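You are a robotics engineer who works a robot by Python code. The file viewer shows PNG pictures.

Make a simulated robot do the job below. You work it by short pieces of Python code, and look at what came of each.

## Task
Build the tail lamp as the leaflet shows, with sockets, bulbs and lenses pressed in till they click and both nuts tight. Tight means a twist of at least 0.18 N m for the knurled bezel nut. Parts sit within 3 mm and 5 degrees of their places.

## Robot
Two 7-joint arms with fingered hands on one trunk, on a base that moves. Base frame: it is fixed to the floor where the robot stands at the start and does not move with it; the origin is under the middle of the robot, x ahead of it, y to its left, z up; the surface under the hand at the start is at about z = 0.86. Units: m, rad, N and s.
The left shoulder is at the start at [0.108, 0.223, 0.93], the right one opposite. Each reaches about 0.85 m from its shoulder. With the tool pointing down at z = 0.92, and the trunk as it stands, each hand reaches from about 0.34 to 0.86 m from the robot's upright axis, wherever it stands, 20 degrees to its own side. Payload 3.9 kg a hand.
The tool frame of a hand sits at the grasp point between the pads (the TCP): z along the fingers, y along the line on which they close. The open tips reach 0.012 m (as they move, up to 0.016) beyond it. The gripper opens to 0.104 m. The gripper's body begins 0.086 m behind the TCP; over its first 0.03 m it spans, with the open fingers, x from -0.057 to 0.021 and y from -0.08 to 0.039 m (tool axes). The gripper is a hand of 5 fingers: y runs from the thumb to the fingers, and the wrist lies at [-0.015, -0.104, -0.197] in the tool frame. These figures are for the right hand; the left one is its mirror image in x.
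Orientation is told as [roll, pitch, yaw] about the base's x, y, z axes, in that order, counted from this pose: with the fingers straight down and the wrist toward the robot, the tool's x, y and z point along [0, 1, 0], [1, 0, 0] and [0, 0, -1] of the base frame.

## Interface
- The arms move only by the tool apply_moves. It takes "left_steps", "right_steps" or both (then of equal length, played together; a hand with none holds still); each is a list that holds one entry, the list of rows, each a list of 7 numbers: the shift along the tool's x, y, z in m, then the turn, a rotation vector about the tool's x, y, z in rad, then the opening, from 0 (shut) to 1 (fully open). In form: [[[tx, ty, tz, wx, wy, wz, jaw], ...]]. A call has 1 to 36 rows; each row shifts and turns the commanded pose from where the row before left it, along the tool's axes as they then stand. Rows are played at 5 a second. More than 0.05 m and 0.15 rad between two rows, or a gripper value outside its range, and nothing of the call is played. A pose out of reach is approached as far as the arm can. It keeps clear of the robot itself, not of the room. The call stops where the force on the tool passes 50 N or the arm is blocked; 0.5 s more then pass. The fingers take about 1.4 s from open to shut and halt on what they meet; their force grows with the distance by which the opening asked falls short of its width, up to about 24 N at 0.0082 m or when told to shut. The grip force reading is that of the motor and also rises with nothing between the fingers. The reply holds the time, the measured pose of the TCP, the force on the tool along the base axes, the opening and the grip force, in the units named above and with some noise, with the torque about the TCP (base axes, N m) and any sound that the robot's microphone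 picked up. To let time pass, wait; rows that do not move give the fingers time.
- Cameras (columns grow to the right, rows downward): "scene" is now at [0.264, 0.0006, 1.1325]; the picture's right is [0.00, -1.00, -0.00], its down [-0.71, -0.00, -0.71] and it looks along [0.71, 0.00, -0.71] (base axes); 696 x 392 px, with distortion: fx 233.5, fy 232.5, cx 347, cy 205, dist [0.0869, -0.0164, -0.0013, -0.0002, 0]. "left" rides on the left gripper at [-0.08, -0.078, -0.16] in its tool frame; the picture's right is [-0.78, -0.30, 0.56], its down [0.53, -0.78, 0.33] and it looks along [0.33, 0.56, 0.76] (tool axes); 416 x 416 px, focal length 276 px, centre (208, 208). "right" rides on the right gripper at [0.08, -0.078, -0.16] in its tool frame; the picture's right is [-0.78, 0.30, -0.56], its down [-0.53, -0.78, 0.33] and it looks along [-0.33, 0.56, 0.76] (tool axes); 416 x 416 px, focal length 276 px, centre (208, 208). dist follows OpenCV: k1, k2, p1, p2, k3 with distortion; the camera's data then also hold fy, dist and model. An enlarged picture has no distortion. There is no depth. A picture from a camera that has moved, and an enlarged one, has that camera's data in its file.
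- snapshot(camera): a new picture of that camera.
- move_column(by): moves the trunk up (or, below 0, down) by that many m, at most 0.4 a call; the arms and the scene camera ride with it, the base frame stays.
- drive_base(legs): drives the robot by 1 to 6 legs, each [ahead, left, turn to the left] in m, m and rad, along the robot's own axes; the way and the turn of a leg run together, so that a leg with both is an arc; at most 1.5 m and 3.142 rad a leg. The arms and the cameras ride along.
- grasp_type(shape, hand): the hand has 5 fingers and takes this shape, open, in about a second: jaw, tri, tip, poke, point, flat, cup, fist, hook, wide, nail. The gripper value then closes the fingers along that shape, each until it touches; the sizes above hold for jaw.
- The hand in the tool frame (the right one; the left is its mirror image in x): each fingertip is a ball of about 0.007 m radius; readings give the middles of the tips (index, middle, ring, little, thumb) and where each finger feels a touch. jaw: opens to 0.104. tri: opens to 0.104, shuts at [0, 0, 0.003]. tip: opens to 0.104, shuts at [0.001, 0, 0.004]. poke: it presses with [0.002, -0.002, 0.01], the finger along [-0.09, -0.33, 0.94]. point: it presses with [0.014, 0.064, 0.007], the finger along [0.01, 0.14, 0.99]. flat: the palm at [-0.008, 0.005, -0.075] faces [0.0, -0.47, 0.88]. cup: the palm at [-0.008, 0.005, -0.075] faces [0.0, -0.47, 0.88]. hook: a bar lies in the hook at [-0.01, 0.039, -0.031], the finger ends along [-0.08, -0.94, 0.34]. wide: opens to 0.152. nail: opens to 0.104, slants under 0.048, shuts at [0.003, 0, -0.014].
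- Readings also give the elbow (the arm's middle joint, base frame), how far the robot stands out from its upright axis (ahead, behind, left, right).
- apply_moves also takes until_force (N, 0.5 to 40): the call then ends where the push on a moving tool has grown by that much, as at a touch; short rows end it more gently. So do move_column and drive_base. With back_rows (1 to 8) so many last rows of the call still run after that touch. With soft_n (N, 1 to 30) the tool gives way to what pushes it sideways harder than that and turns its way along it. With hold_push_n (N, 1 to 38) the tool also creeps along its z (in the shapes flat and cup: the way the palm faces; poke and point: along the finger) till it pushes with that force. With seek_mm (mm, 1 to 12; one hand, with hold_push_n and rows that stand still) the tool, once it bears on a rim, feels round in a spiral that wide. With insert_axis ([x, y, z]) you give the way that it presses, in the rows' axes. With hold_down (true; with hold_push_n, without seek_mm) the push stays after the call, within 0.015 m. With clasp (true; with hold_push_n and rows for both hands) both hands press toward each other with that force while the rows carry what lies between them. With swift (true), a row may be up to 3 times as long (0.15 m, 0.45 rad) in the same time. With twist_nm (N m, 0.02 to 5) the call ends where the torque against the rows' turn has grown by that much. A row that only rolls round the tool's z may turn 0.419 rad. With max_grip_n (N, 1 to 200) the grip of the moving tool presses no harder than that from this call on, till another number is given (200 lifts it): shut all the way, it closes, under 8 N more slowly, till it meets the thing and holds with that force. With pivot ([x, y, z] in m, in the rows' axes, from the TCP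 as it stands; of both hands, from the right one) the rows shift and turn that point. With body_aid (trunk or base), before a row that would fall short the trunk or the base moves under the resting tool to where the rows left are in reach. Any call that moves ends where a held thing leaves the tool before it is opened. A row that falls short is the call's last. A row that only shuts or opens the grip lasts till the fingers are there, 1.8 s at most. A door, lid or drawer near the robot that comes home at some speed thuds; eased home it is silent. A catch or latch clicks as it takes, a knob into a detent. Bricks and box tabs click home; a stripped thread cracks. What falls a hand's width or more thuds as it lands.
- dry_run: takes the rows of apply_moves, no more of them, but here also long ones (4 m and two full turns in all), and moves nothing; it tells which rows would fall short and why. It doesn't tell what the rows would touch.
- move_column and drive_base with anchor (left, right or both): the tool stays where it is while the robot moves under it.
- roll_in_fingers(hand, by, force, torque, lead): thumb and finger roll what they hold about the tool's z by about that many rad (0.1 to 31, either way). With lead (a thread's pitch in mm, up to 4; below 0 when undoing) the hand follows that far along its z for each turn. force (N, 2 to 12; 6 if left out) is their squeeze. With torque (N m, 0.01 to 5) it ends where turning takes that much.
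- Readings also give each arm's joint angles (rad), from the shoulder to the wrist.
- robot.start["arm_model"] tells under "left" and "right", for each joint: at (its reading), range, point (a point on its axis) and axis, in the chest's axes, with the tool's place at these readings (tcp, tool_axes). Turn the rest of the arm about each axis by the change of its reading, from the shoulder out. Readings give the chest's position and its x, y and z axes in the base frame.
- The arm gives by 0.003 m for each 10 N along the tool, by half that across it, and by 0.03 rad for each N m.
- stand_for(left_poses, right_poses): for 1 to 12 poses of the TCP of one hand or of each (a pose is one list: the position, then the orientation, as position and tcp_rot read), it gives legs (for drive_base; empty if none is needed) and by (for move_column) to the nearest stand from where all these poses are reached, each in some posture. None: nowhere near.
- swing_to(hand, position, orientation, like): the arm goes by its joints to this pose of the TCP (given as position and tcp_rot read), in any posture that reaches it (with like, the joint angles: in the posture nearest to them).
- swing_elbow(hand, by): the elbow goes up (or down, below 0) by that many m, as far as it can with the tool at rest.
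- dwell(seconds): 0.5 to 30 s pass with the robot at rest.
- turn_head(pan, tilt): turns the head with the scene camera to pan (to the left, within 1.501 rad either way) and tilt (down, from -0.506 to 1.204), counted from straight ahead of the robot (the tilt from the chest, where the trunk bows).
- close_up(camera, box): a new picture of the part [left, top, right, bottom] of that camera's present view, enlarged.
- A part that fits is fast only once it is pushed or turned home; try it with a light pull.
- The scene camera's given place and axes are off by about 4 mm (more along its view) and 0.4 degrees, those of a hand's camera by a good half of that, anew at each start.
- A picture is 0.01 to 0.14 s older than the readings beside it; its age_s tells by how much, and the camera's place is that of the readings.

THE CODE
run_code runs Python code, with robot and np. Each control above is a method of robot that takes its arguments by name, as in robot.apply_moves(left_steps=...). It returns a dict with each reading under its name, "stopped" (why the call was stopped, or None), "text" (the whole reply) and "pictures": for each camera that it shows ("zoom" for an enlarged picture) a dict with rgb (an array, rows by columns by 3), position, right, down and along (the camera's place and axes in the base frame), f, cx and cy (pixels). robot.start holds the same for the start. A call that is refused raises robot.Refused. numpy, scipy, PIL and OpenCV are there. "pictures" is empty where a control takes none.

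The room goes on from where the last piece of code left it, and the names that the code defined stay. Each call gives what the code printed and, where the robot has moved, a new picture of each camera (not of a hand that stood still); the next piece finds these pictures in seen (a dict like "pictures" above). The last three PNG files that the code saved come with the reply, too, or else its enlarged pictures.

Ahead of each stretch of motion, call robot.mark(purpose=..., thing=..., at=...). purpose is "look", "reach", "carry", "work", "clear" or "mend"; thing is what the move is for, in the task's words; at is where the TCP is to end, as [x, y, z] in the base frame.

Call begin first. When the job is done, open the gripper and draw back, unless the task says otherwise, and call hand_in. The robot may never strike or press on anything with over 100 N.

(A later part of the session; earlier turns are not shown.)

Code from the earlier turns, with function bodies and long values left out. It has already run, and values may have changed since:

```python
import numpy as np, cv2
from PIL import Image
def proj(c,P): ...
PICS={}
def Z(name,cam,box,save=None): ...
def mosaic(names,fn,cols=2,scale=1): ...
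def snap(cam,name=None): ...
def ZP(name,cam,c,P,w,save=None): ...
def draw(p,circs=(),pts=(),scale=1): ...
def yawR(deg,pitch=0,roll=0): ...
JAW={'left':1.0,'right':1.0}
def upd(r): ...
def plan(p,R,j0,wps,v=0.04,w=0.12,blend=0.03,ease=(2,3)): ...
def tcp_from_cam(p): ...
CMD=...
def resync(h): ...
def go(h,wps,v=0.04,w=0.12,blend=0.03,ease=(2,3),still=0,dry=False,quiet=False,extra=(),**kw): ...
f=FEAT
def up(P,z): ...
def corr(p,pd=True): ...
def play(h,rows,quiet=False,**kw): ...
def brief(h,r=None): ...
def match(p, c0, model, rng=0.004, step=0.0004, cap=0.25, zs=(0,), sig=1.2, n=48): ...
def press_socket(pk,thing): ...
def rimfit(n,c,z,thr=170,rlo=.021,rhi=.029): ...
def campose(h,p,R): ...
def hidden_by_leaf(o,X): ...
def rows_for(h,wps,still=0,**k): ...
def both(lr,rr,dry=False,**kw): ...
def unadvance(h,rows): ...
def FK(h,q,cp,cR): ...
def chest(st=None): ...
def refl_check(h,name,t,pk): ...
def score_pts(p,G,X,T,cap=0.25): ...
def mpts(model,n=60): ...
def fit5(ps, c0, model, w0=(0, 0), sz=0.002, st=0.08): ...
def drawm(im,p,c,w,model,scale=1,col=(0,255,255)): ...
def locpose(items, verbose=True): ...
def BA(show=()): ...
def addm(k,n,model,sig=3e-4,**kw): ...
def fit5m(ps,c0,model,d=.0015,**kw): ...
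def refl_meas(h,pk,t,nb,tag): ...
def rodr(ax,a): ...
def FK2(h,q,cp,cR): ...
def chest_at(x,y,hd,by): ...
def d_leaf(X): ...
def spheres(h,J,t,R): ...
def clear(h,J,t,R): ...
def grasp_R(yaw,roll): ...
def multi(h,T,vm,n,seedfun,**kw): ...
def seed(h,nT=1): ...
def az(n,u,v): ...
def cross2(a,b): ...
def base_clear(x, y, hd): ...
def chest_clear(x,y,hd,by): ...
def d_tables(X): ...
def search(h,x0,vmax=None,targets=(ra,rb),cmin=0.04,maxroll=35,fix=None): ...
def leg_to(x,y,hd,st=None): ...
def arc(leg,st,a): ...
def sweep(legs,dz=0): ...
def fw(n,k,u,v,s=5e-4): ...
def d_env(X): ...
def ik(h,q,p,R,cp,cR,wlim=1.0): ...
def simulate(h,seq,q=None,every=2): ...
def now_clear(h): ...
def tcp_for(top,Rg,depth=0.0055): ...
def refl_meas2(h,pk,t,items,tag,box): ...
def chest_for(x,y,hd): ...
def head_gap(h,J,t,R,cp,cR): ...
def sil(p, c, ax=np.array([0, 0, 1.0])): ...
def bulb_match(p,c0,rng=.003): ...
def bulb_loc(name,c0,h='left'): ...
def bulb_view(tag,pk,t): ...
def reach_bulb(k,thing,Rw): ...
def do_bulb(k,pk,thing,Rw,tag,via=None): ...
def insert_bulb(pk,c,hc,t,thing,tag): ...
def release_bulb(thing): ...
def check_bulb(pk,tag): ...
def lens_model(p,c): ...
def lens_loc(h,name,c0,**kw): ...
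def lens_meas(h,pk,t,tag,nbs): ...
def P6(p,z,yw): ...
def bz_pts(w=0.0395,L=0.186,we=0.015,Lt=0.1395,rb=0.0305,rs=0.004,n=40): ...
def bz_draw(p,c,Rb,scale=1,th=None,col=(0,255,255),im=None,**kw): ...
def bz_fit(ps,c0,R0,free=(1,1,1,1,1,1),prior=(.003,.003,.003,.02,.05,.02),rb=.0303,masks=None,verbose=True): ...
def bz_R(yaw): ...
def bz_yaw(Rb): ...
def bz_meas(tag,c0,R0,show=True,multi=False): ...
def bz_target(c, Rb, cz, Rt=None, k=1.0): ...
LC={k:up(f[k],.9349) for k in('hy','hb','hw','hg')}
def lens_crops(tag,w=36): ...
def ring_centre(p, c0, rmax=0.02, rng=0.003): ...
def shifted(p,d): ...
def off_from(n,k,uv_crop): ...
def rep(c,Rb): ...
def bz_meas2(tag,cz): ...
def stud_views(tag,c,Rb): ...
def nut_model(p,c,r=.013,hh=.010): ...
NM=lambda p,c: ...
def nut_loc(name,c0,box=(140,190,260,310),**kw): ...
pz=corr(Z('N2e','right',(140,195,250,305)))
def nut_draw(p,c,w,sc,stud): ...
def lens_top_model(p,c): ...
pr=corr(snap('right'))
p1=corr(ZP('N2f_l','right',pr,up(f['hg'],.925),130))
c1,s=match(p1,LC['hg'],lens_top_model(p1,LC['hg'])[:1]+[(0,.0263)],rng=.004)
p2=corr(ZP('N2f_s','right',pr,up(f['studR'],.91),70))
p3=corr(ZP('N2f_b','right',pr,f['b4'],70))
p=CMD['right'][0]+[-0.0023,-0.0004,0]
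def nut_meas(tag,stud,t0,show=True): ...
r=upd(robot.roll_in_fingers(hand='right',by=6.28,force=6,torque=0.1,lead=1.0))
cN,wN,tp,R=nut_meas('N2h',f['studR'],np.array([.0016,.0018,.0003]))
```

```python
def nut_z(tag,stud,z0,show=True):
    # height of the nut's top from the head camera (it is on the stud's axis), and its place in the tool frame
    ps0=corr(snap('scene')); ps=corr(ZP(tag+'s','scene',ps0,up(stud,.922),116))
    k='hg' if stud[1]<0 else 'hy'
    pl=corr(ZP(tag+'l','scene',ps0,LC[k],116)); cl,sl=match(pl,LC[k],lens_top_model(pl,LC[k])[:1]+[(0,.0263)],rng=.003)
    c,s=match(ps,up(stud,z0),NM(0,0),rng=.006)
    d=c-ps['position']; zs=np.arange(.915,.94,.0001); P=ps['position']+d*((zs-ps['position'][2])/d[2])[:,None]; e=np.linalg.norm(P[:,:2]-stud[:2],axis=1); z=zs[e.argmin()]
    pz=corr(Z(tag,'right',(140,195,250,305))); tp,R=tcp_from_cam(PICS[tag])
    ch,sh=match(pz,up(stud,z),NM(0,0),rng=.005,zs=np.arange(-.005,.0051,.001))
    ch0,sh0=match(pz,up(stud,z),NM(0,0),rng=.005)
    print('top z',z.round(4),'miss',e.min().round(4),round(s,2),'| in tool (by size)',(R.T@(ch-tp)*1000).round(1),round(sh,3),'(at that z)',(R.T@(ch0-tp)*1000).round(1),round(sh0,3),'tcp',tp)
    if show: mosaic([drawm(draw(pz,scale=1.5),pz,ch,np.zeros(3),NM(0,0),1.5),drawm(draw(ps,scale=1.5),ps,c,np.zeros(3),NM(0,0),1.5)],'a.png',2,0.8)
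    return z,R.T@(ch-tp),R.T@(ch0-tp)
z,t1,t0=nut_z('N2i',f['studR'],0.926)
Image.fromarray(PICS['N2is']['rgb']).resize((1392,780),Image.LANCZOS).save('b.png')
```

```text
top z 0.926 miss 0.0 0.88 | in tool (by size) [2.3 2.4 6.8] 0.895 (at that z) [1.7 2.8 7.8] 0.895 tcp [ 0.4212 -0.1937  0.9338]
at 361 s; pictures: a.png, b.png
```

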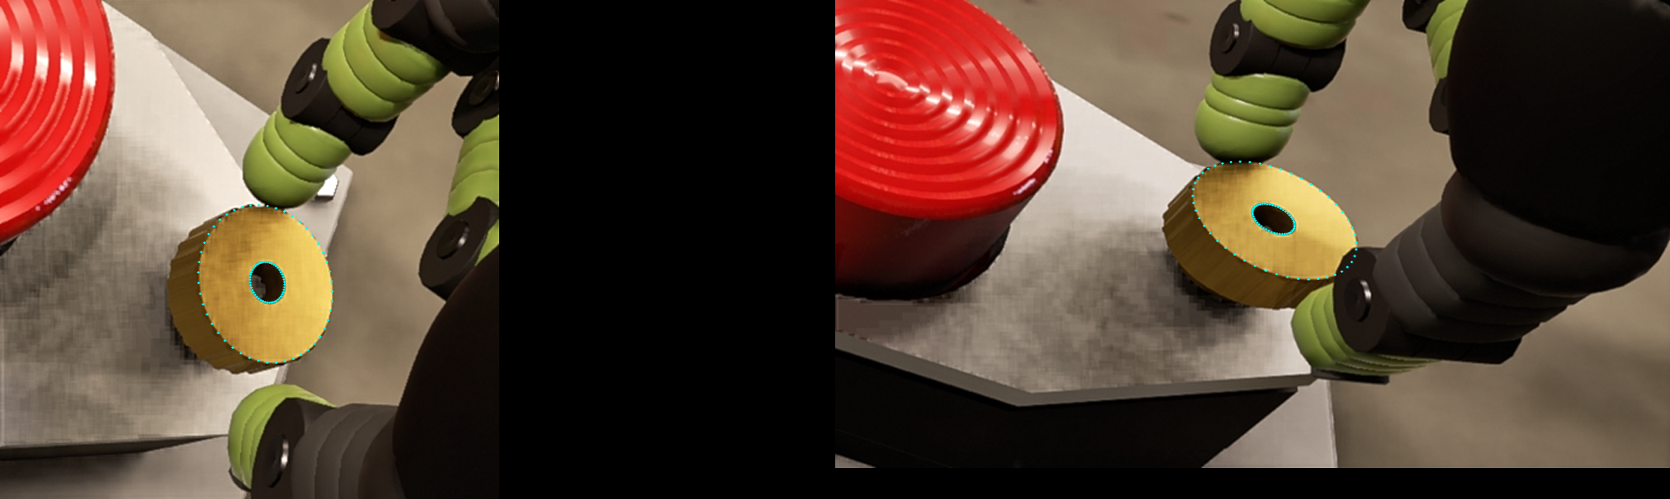

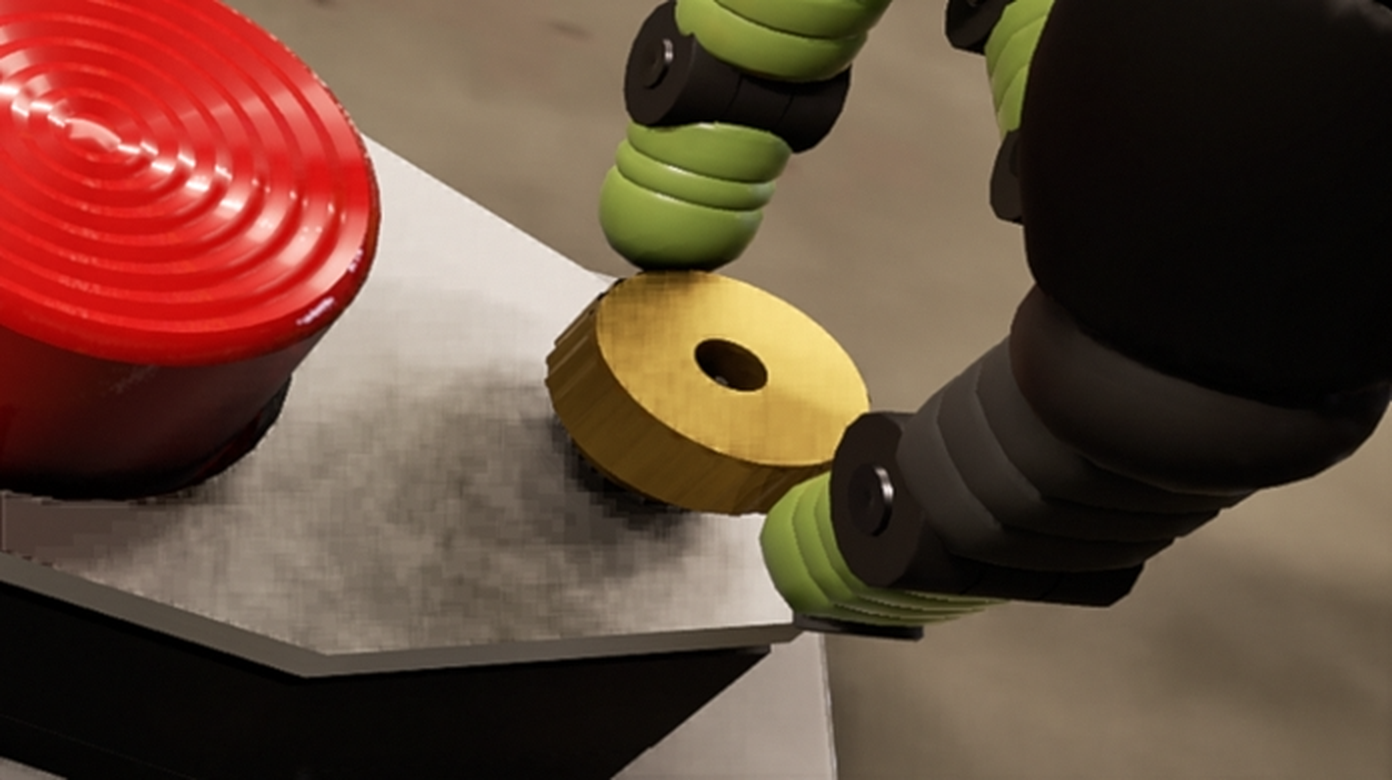

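```python
resync('right'); JAW['right']=0.33
r=play('right',[[0.0012,0.0018,0.0005,0,0,0,0.33],[0.0005,0.0005,0.003,0,0,0,0.33],[0,0,0.0026,0,0,0,0.33],[0,0,0.0014,0,0,0,0.33],[0,0,0,0,0,0,0.33]],until_force=4)
z,t1,t0=nut_z('N2j',f['studR'],0.926)
```

```text
right t 361.8 pos [0.4259, -0.1936, 0.9237] rot [-0.002, -0.003, -0.247] F [0.9, -0.9, -0.3] T [-0.01, -0.01, -0.02] w 0.0341 gf 0.0 tips [[0.0, 0.0229, 0.004], [0.0003, -0.0243, 0.0028]]
   now [ 0.425  -0.1928  0.9272] err mm [ 1.1 -0.2  0.8] rot err [-0.001  0.001  0.002]
top z 0.9259 miss 0.0 0.79 | in tool (by size) [ 0.5  0.1 -0.7] 0.867 (at that z) [-0.6  1.   1.3] 0.858 tcp [ 0.425  -0.1928  0.9272]
at 362 s; pictures: scene, right, a.png
```

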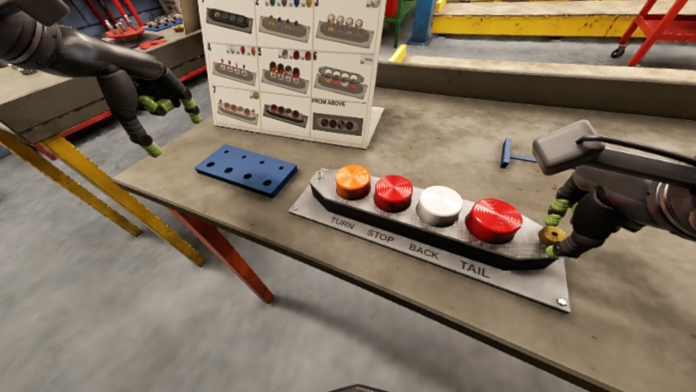

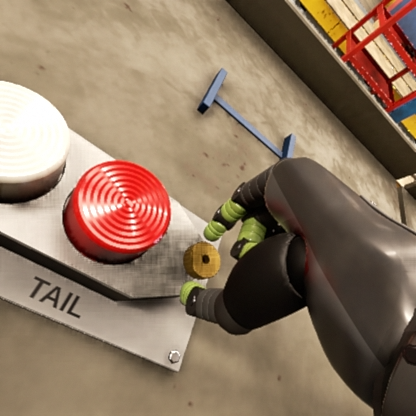

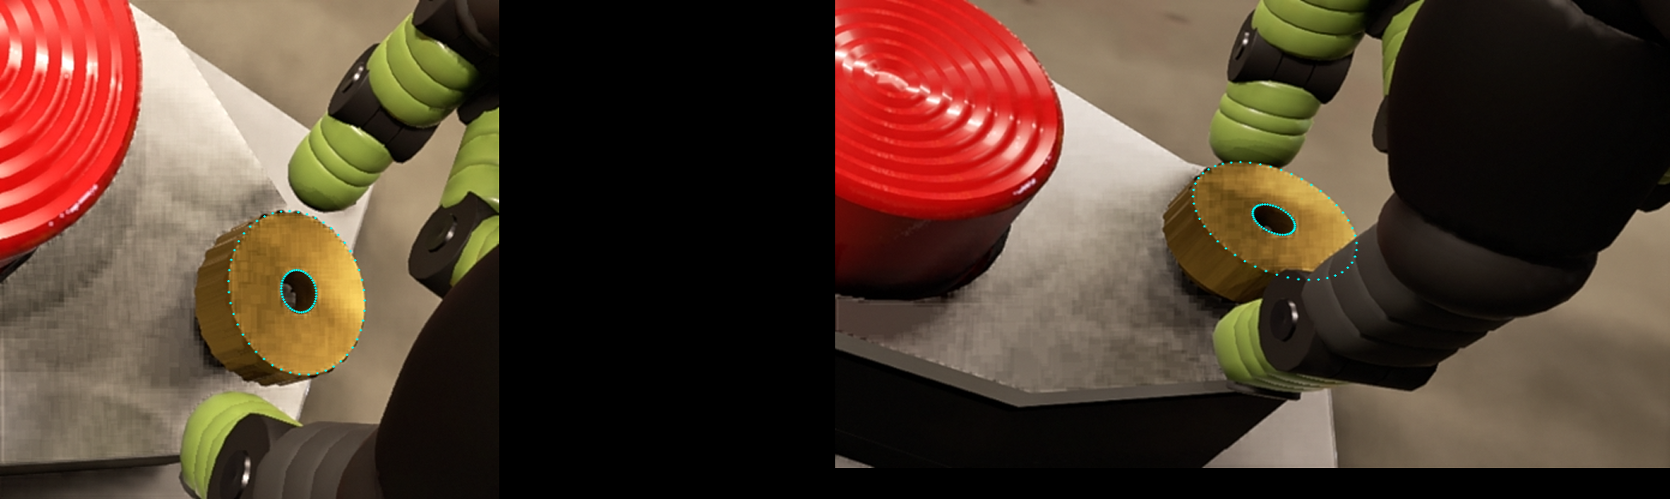

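```python
r=upd(robot.roll_in_fingers(hand='right',by=12.6,force=9,torque=0.26,lead=1.0)); brief('right',r)
z,t1,t0=nut_z('N2k',f['studR'],0.924)
```

```text
right t 400.1 pos [0.4257, -0.1928, 0.9209] rot [-0.002, -0.003, -0.247] F [0.7, -1.1, -0.5] T [0.04, -0.03, 0.0] w 0.0262 gf 0.0 tips [[0.0053, 0.0205, 0.0048], [-0.0069, -0.0221, 0.0028]]
   | right_mean force: [-0.02, -0.16, 0.14]
   | fingers rolled: 12.601
   | strokes: 18
top z 0.9232 miss 0.0 0.84 | in tool (by size) [0.3 0.2 0.8] 0.875 (at that z) [0.3 0.2 0.8] 0.875 tcp [ 0.4259 -0.193   0.924 ]
at 400 s; pictures: scene, right, a.png
```

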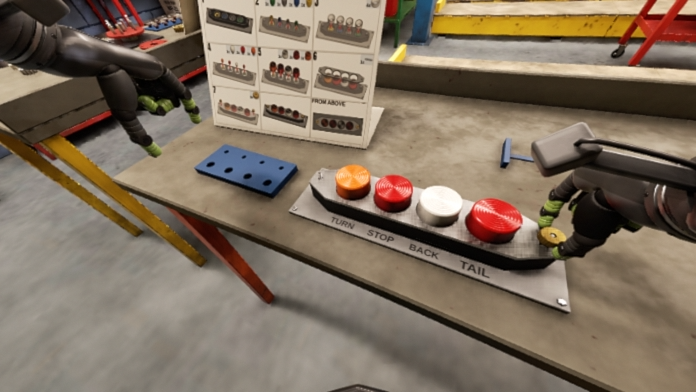

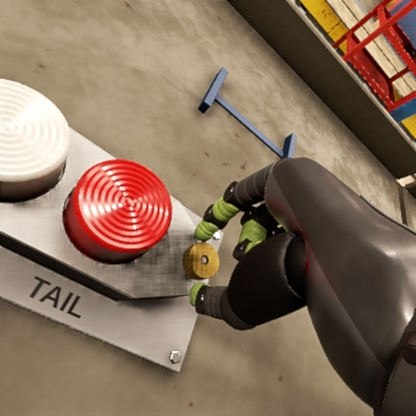

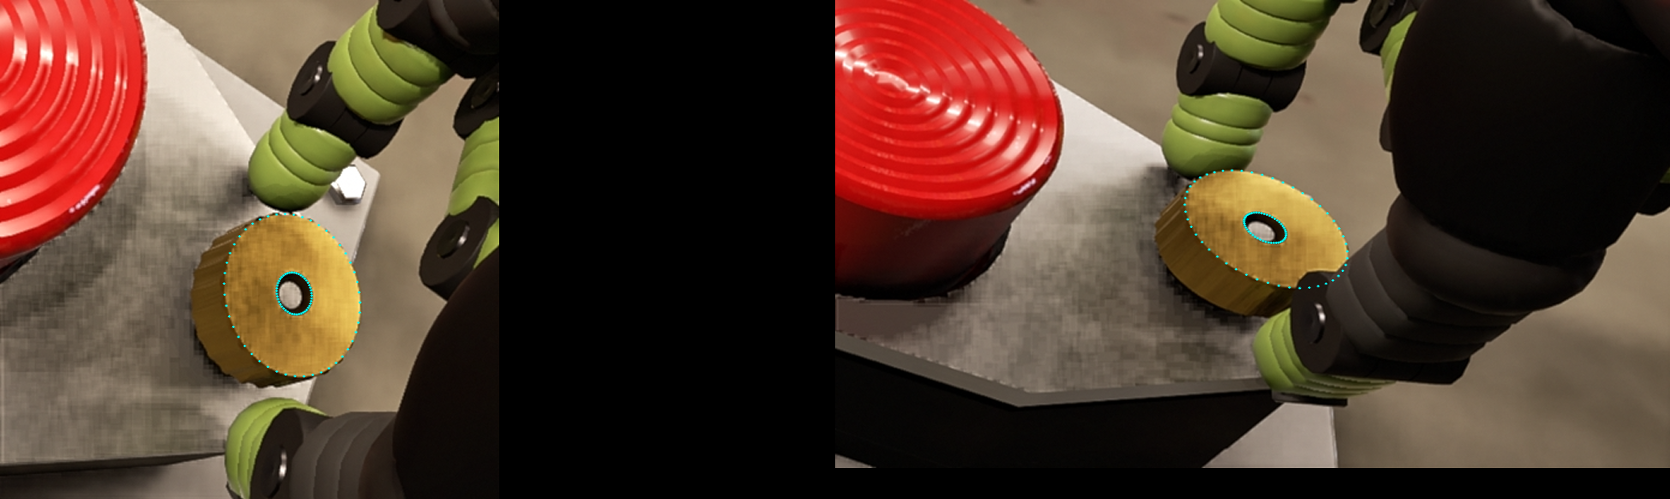

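```python
r=upd(robot.roll_in_fingers(hand='right',by=6.3,force=10,torque=0.26,lead=1.0)); brief('right',r)
z,t1,t0=nut_z('N2l',f['studR'],0.923)
```

```text
right t 431.3 pos [0.4076, -0.1982, 0.92] rot [0.01, 0.012, -1.991] F [1.4, 0.3, 13.3] T [0.4, -0.24, -0.05] w 0.0398 gf 0.0 tips [[-0.0003, 0.0244, 0.0038], [0.0049, -0.0324, 0.0033]]
   | right_mean force: [-4.45, -2.4, 9.06]
   | right_touch: [-, -, -, -, [0.0025, -0.035, 0.012]]
   | fingers rolled: 6.301
   | strokes: 10
top z 0.9231 miss 0.0001 0.89 | in tool (by size) [ 13.7 -12.4  -1. ] 0.819 (at that z) [ 13.7 -12.4  -1. ] 0.819 tcp [ 0.4083 -0.1972  0.9218]
at 431 s; pictures: scene, right, a.png
```

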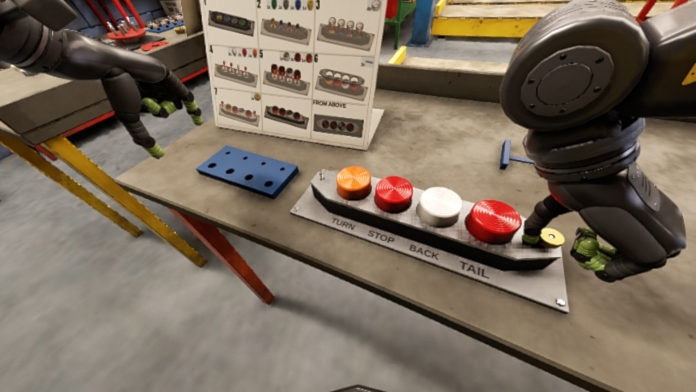

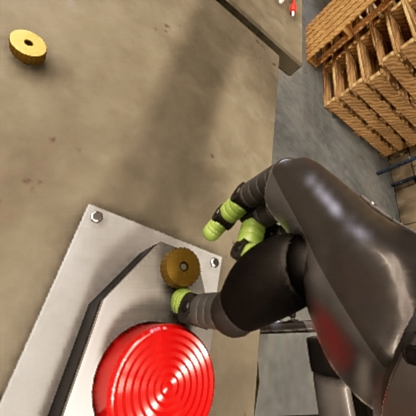

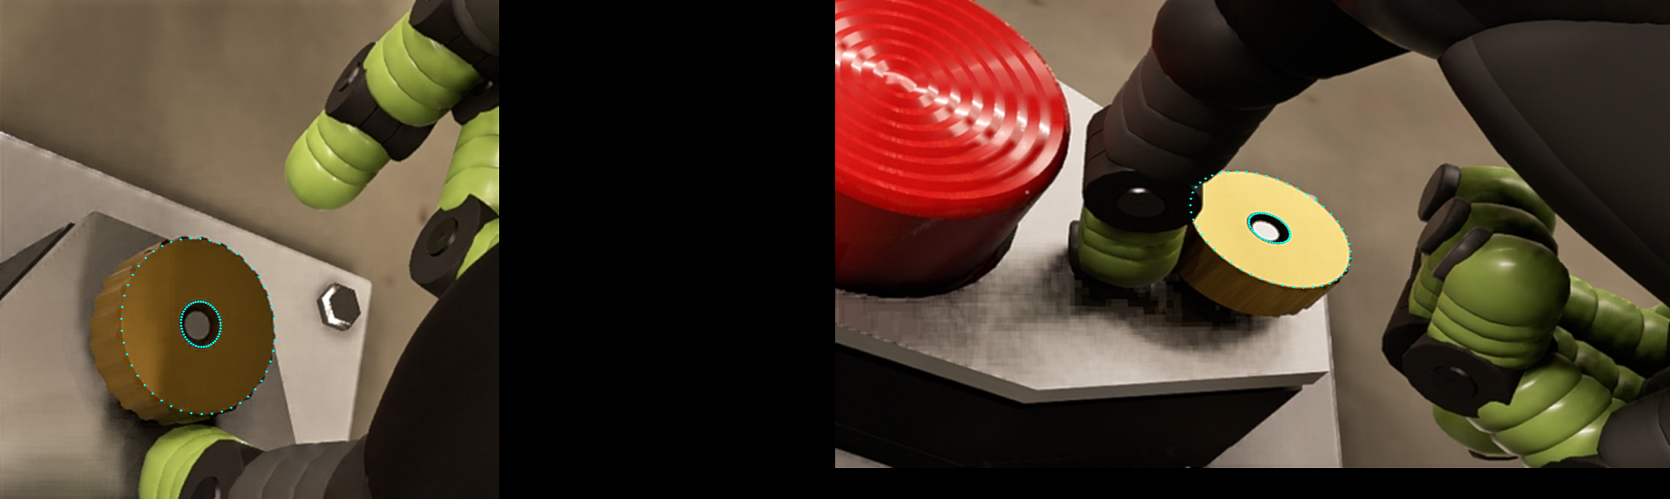

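```python
print(r['text']); now_clear('right')
print(robot.snapshot(camera='right').keys())
```

```text
time: 431.3
left_position: [0.4881, 0.3502, 0.9996]
left_tcp_rot: [-0.002, -0.005, -0.087]
left_ft_force: [0.0, 0.4, -0.7]
left_mean force: [-0.07, 0.15, -0.13]
left_torque: [-0.02, -0.02, 0.01]
left_grip_width: 0.0749
left_finger_force: 0.0
left_shape: tip
left_fingertips: [[0.0, 0.0421, 0.0044], [0.009, -0.0042, -0.0478], [0.024, -0.0073, -0.056], [0.0373, -0.0077, -0.0624], [0.0001, -0.0451, 0.0025]]
left_joint angles: [2.459, 1.337, -1.611, 1.969, 1.588, -1.499, 0.569]
left_elbow: [0.1772, 0.5359, 1.0528]
right_position: [0.4076, -0.1982, 0.92]
right_tcp_rot: [0.01, 0.012, -1.991]
right_ft_force: [1.4, 0.3, 13.3]
right_mean force: [-4.45, -2.4, 9.06]
right_torque: [0.4, -0.24, -0.05]
right_grip_width: 0.0398
right_finger_force: 0.0
right_shape: tip
right_fingertips: [[-0.0003, 0.0244, 0.0038], [-0.0091, -0.0038, -0.0473], [-0.025, -0.0069, -0.0545], [-0.0363, -0.0076, -0.0624], [0.0049, -0.0324, 0.0033]]
right_touch: [-, -, -, -, [0.0025, -0.035, 0.012]]
right_joint angles: [2.468, 0.546, -1.936, 1.962, -1.0, 2.012, 0.112]
right_elbow: [0.3218, -0.3801, 1.1682]
trunk travel left (down, up): [-0.128, 0.263]
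robot x, y, heading: [0.0128, 0.0036, -0.011]
stands out: [0.529, 0.439, 0.606, 0.447]
chest position: [0.0533, 0.0027, 1.0059]
chest axes: [[0.9697, -0.0103, -0.244], [0.0103, 0.9999, -0.0015], [0.244, -0.001, 0.9698]]
head pan, tilt: [0.201, 0.62]
fingers rolled: 6.301
strokes: 10
q [2.468, 0.546, -1.936, 1.962, -1.0, 2.012, 0.112] elb [ 0.32  -0.377  1.168] env 0.289 8 tips 0.332 tab 0.084 0.156
dict_keys(['stopped', 'text', 'taken', 'pictures'])
at 431 s; pictures: none, as the robot has not moved
```

```python
resync('right'); JAW['right']=0.38; p,Rc=CMD['right']
YT=yawR(5)
robot.mark(purpose='mend',thing='right nut: grip it anew to tighten',at=[float(x) for x in up(f['studR'],0.9235)])
wr=[(up(p,0.945),Rc,0.40),(up(f['studR'],0.955),YT,0.6)]
go('right',wr,v=0.012,w=0.13,blend=0.006,ease=(1,2),dry=True)
q=simulate('right',plan(p,Rc,0.38,wr+[(up(f['studR'],0.9235),YT,0.4),(up(f['studR'],0.9235),yawR(-60),0.4)],0.012,0.13,0.006,(1,2)),every=3)
```

```text
20 rows: every row is in reach
right fingertips at the last pose, as now bent (base frame): [[0.449, -0.192, 0.949], [0.422, -0.203, 1.0], [0.42, -0.22, 1.008], [0.42, -0.232, 1.015], [0.393, -0.193, 0.949]]
0 [ 0.408 -0.197  0.928] err 0.0 q [ 2.5  0.5 -2.   1.9 -1.   2.   0.1] elb [ 0.32 -0.37  1.18] env 0.287 8 tips 0.33 tab 0.09 0.158
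3 [ 0.411 -0.197  0.946] err 0.0 q [ 2.6  0.5 -2.   2.  -1.   2.  -0.1] elb [ 0.3  -0.37  1.2 ] env 0.285 8 tips 0.335 tab 0.107 0.165
6 [ 0.413 -0.196  0.948] err 0.0 q [ 2.7  0.5 -2.   2.1 -1.2  1.9 -0.5] elb [ 0.28 -0.38  1.21] env 0.292 8 tips 0.344 tab 0.109 0.167
9 [ 0.417 -0.195  0.95 ] err 0.0 q [ 2.7  0.6 -1.9  2.2 -1.4  1.8 -0.8] elb [ 0.27 -0.4   1.2 ] env 0.316 7 tips 0.355 tab 0.111 0.167
12 [ 0.42  -0.194  0.952] err 0.0 q [ 2.7  0.8 -1.9  2.3 -1.5  1.7 -1.1] elb [ 0.25 -0.44  1.18] env 0.347 7 tips 0.359 tab 0.113 0.165
15 [ 0.423 -0.194  0.953] err 0.0 q [ 2.7  0.9 -1.9  2.4 -1.6  1.5 -1.5] elb [ 0.23 -0.47  1.15] env 0.344 2 tips 0.342 tab 0.114 0.162
18 [ 0.426 -0.193  0.949] err 0.0 q [ 2.6  1.1 -1.8  2.4 -1.6  1.4 -1.9] elb [ 0.21 -0.5   1.12] env 0.326 2 tips 0.328 tab 0.11 0.155
21 [ 0.426 -0.193  0.924] err 0.0 q [ 2.6  1.  -1.9  2.4 -1.7  1.4 -1.8] elb [ 0.22 -0.49  1.12] env 0.324 2 tips 0.326 tab 0.085 0.153
24 [ 0.426 -0.193  0.924] err 0.0 q [ 2.6  0.9 -1.9  2.4 -1.6  1.6 -1.3] elb [ 0.25 -0.46  1.15] env 0.341 2 tips 0.339 tab 0.085 0.16
27 [ 0.426 -0.193  0.924] err 0.0 q [ 2.6  0.7 -1.9  2.3 -1.5  1.7 -0.9] elb [ 0.28 -0.42  1.18] env 0.314 7 tips 0.35 tab 0.085 0.162
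30 [ 0.426 -0.193  0.924] err 0.0 q [ 2.6  0.6 -2.   2.2 -1.4  1.8 -0.7] elb [ 0.29 -0.4   1.19] env 0.293 7 tips 0.34 tab 0.085 0.163
at 431 s; pictures: scene
```

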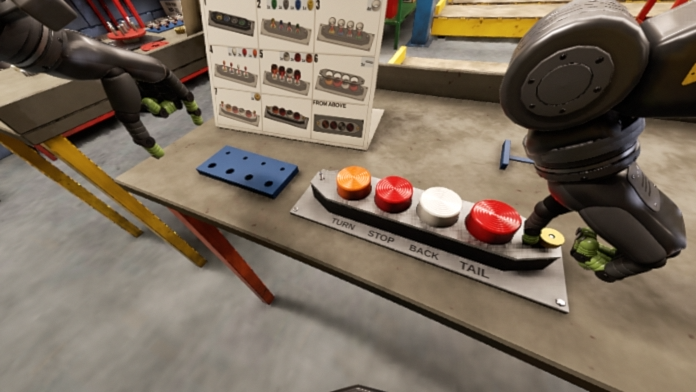

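```python
wr=[(up(p,0.951),Rc,0.40),(up(f['studR'],0.953),YT,0.6)]
r=go('right',wr,v=0.014,w=0.14,blend=0.006,ease=(1,2)); print(r.get('heard'))
r=upd(robot.grasp_type(shape='tri',hand='right')); JAW['right']=1.0; print(r['right_fingertips'])
z,t1,t0=nut_z('N2m',f['studR'],0.923)
```

```text
right t 435.6 pos [0.4242, -0.195, 0.9506] rot [0.002, 0.003, 0.081] F [0.3, -0.2, -0.3] T [-0.03, -0.01, -0.02] w 0.0633 gf 0.1 tips [[0.0005, 0.0383, 0.004], [0.0, -0.0386, 0.0025]]
   now [ 0.4229 -0.1946  0.9525] err mm [-3.4 -1.9 -0.5] rot err [ 0.002  0.005 -0.005]
None
[[0.0091, 0.0586, 0.0027], [-0.0087, 0.0527, 0.0051], [-0.025, -0.0069, -0.0545], [-0.0363, -0.0076, -0.0624], [0.0001, -0.059, 0.0021]]
top z 0.9231 miss 0.0001 0.92 | in tool (by size) [ 1.6  2.6 29.2] 0.889 (at that z) [ 1.6  2.6 29.2] 0.889 tcp [ 0.4229 -0.1946  0.9524]
at 437 s; pictures: scene, right, a.png
```

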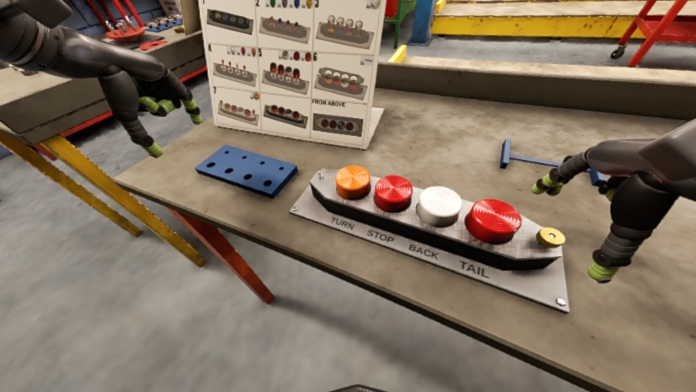

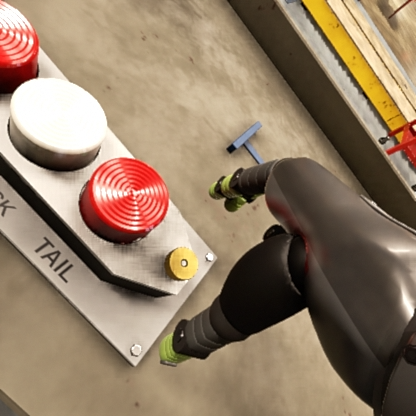

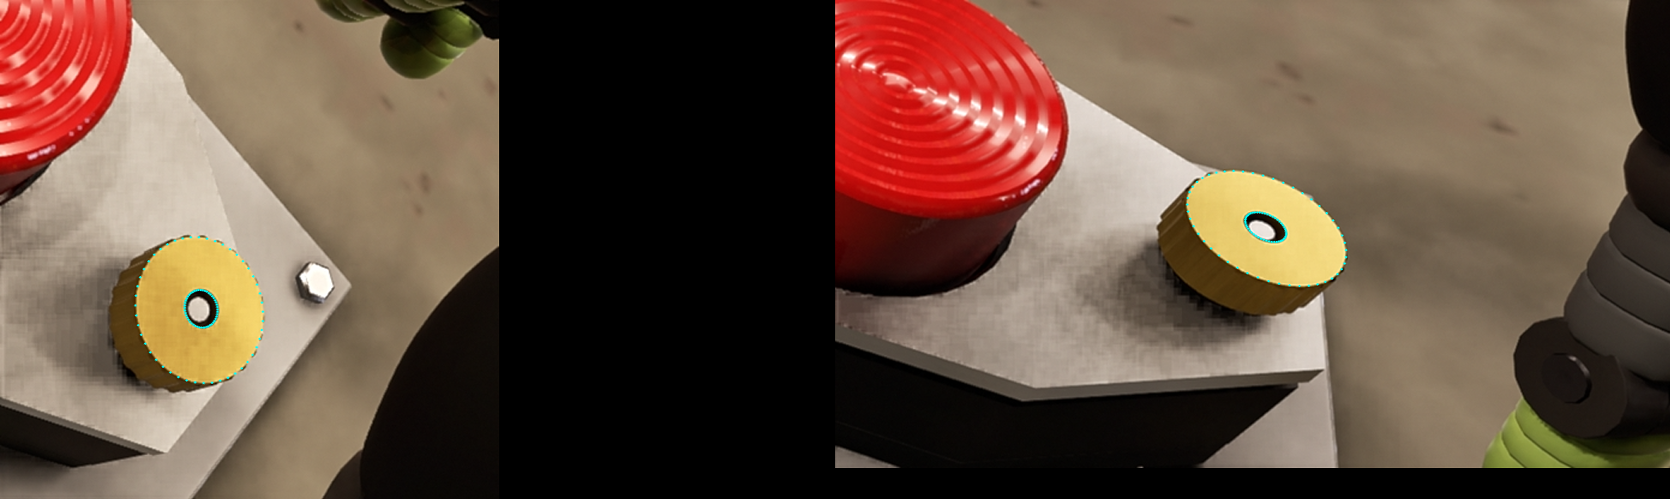

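```python
resync('right'); p,Rc=CMD['right']; tg=p+Rc@np.array([0.0016,0.0031,0.0285])
r=go('right',[(tg+[0,0,0.014],Rc,0.55),(tg,Rc,0.38)],v=0.006,ease=(1,2),still=2,until_force=4); print(r['right_fingertips'])
z,t1,t0=nut_z('N2n',f['studR'],0.923)
```

```text
right t 441.4 pos [0.427, -0.1926, 0.922] rot [0.003, 0.005, 0.089] F [-0.8, 0.7, -0.2] T [0.0, 0.01, -0.01] w 0.0395 gf 0.1 tips [[0.0092, 0.0275, 0.0035], [0.0, -0.0281, 0.0029]]
   | right_mean force: [-0.13, 0.45, -0.14]
   now [ 0.4282 -0.193   0.9245] err mm [ 2.5 -0.3  0.8] rot err [-0.002 -0.     0.009]
[[0.0092, 0.0275, 0.0035], [-0.0093, 0.0272, 0.0039], [-0.025, -0.0069, -0.0545], [-0.0363, -0.0076, -0.0624], [0.0, -0.0281, 0.0029]]
top z 0.9231 miss 0.0001 0.91 | in tool (by size) [-0.4 -1.3  1.4] 0.877 (at that z) [-0.4 -1.3  1.4] 0.877 tcp [ 0.4282 -0.193   0.9245]
at 441 s; pictures: scene, right, a.png
```

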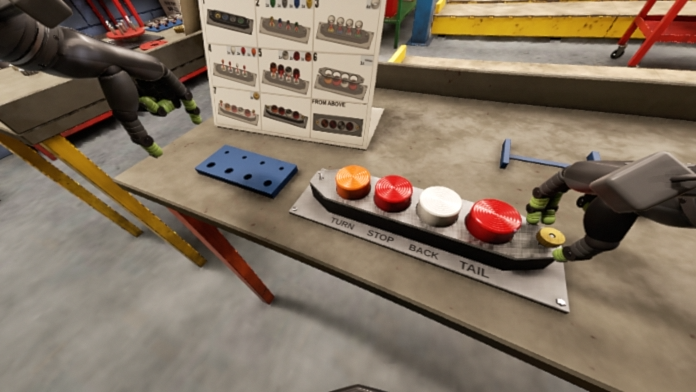

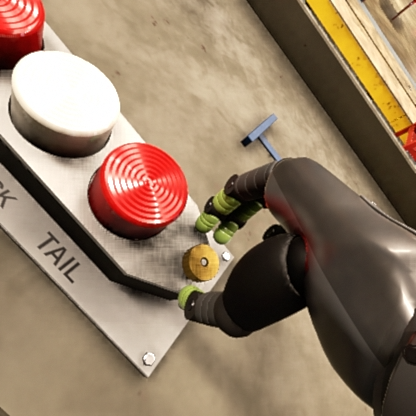

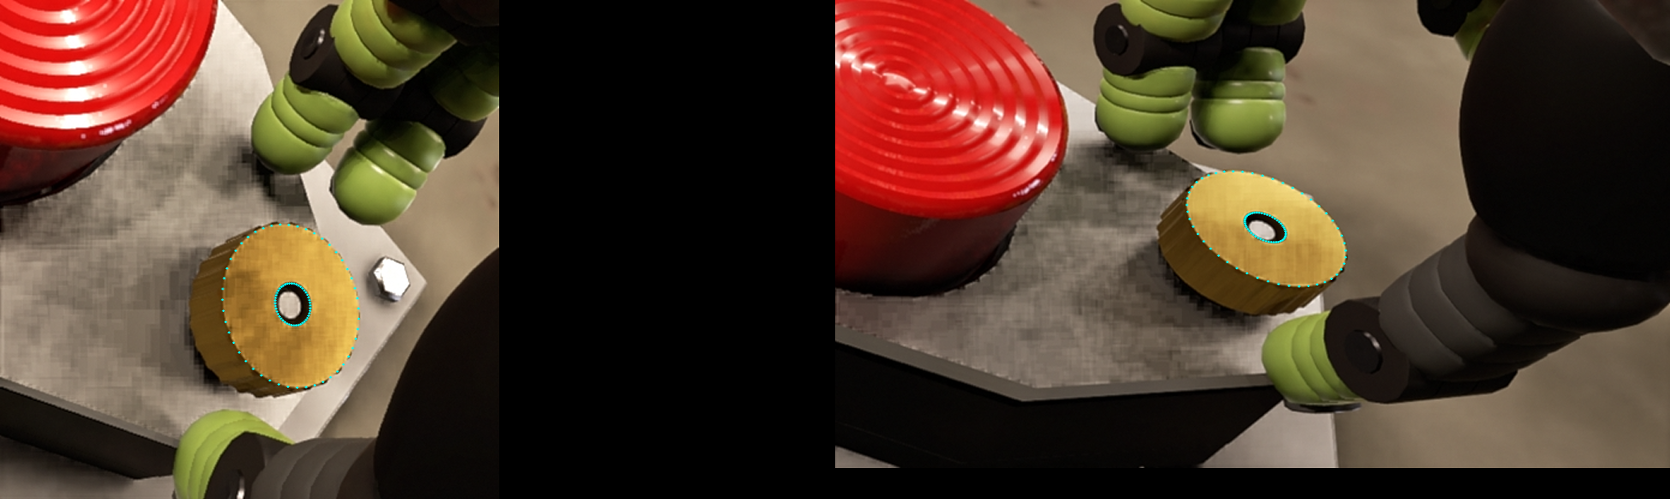

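```python
robot.mark(purpose='work',thing='tighten the right nut',at=[float(x) for x in up(f['studR'],0.9235)])
r=play('right',[[-0.0003,-0.0005,0.0012,0,0,0,0.3],[0,0,0,0,0,0,0],[0,0,0,0,0,0,0],[0,0,0,0,0,0,0]],max_grip_n=20); print(r['right_fingertips'])
z,t1,t0=nut_z('N2o',f['studR'],0.923)
```

```text
right t 443.5 pos [0.4262, -0.1919, 0.9207] rot [0.003, 0.005, 0.089] F [-1.1, -0.6, 0.5] T [0.06, 0.01, -0.01] w 0.0171 gf 15.7 tips [[0.0086, 0.0133, 0.0038], [-0.0004, -0.0191, 0.0032]]
   | right_mean force: [-0.4, -0.1, 0.3]
   | right_touch: [[0.0057, 0.0095, 0.0041], [-0.0072, 0.0085, 0.0031], -, -, [-0.0004, -0.0136, 0.0027]]
   now [ 0.4247 -0.1922  0.9235] err mm [-0.5  0.8  0.9] rot err [-0.001  0.003  0.011]
[[0.0086, 0.0133, 0.0038], [-0.0099, 0.013, 0.0028], [-0.025, -0.0073, -0.06], [-0.0358, -0.007, -0.0654], [-0.0004, -0.0191, 0.0032]]
top z 0.923 miss 0.0 0.84 | in tool (by size) [-0.5 -0.2 -0.5] 0.874 (at that z) [-1.   0.3  0.5] 0.873 tcp [ 0.4247 -0.1922  0.9235]
at 444 s; pictures: scene, right, a.png
```

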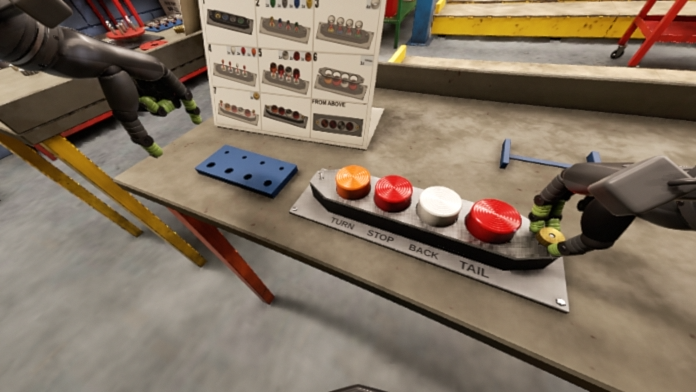

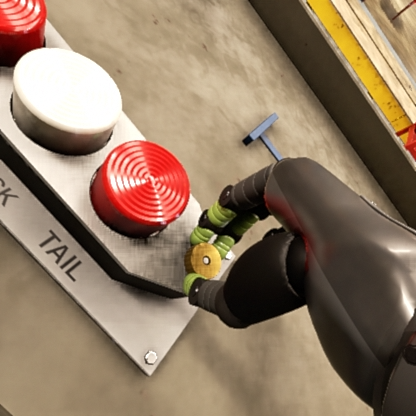

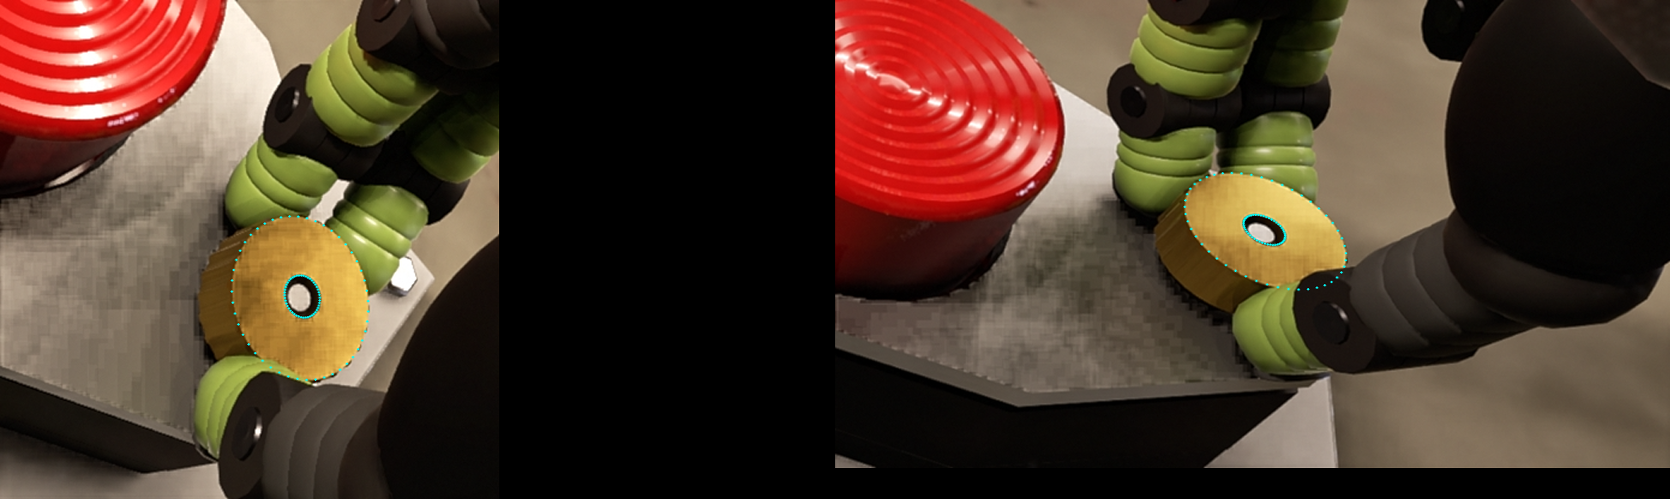

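```python
r=upd(robot.apply_moves(right_steps=[[[0,0,0,0,0,0.04,0]]*22],twist_nm=0.25,pivot=[-0.0005,0,0])); brief('right',r); print(r['right_fingertips'])
z,t1,t0=nut_z('N2p',f['studR'],0.923)
```

```text
right t 448.9 pos [0.4283, -0.1926, 0.9195] rot [-0.003, 0.001, -0.391] F [0.1, -0.8, -0.3] T [0.01, 0.0, 0.25] w 0.0133 gf 19.9 tips [[0.0088, 0.013, 0.0034], [-0.0011, -0.0156, 0.0025]]
   | right_touch: [[0.006, 0.0088, 0.0037], [-0.0074, 0.0082, 0.0031], -, -, [0.0004, -0.0148, 0.0018]]
   | stopped in row 13 (right hand): the torque grew by the amount asked; the commanded pose is now the measured one
[[0.0088, 0.013, 0.0034], [-0.0086, 0.0125, 0.0027], [-0.0252, -0.0039, -0.0665], [-0.0361, -0.0055, -0.0703], [-0.0011, -0.0156, 0.0025]]
top z 0.923 miss 0.0001 0.51 | in tool (by size) [-1.5 -1.3 -0.3] 0.819 (at that z) [-1.5 -1.3 -0.3] 0.819 tcp [ 0.4268 -0.1933  0.9227]
at 449 s; pictures: scene, right, a.png
```

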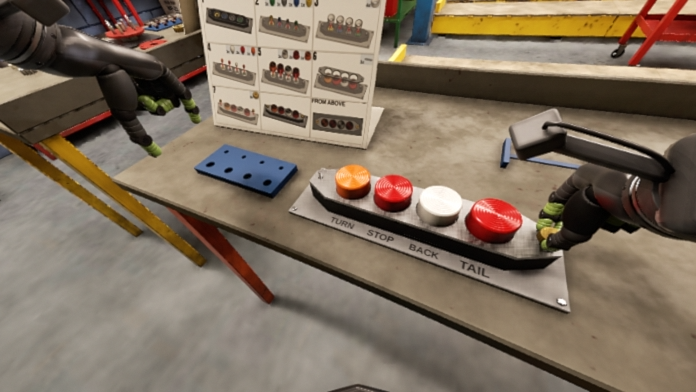

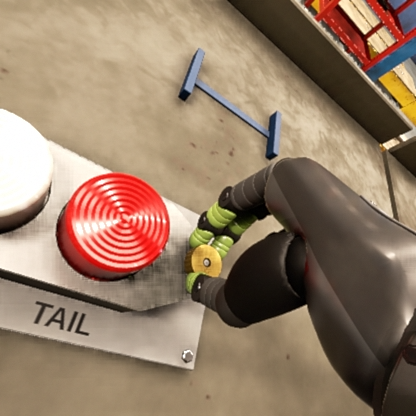

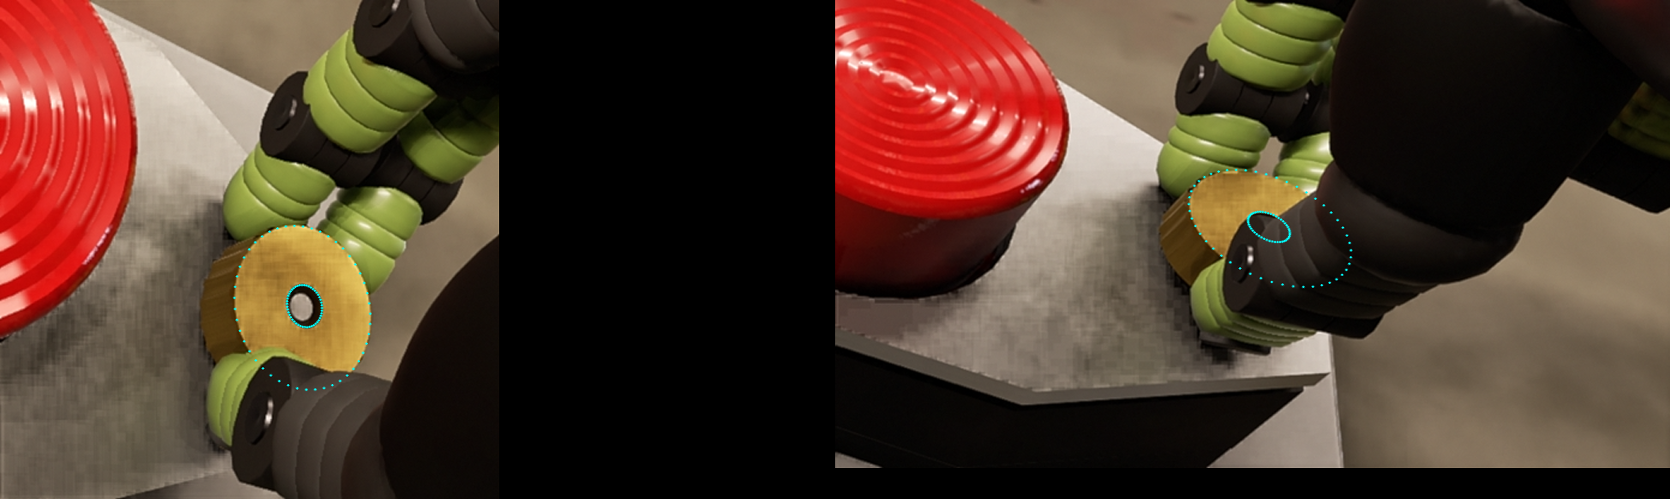

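```python
T=[]
for i in range(3):
    r=upd(robot.dwell(seconds=0.5)); T.append(r['right_torque'][2]); print(r['right_torque'],r['right_mean force'],r['right_touch'],r.get('heard'))
print(np.mean(T))
```

```text
[0.05, -0.01, 0.28] [-0.01, -1.34, 0.16] [[0.0061, 0.0087, 0.0046], [-0.0063, 0.0074, 0.003], None, None, [0.0001, -0.0153, 0.0018]] None
[0.02, 0.01, 0.3] [-0.41, -1.99, -0.18] [[0.0062, 0.0092, 0.0037], [-0.0068, 0.0083, 0.0031], None, None, [0.0005, -0.0153, 0.0017]] None
[0.05, -0.01, 0.27] [-0.44, -2.12, -0.2] [[0.0051, 0.0091, 0.004], [-0.007, 0.0076, 0.0028], None, None, [-0.0001, -0.0155, 0.0024]] None
0.2833333333333334
at 450 s; pictures: scene
```

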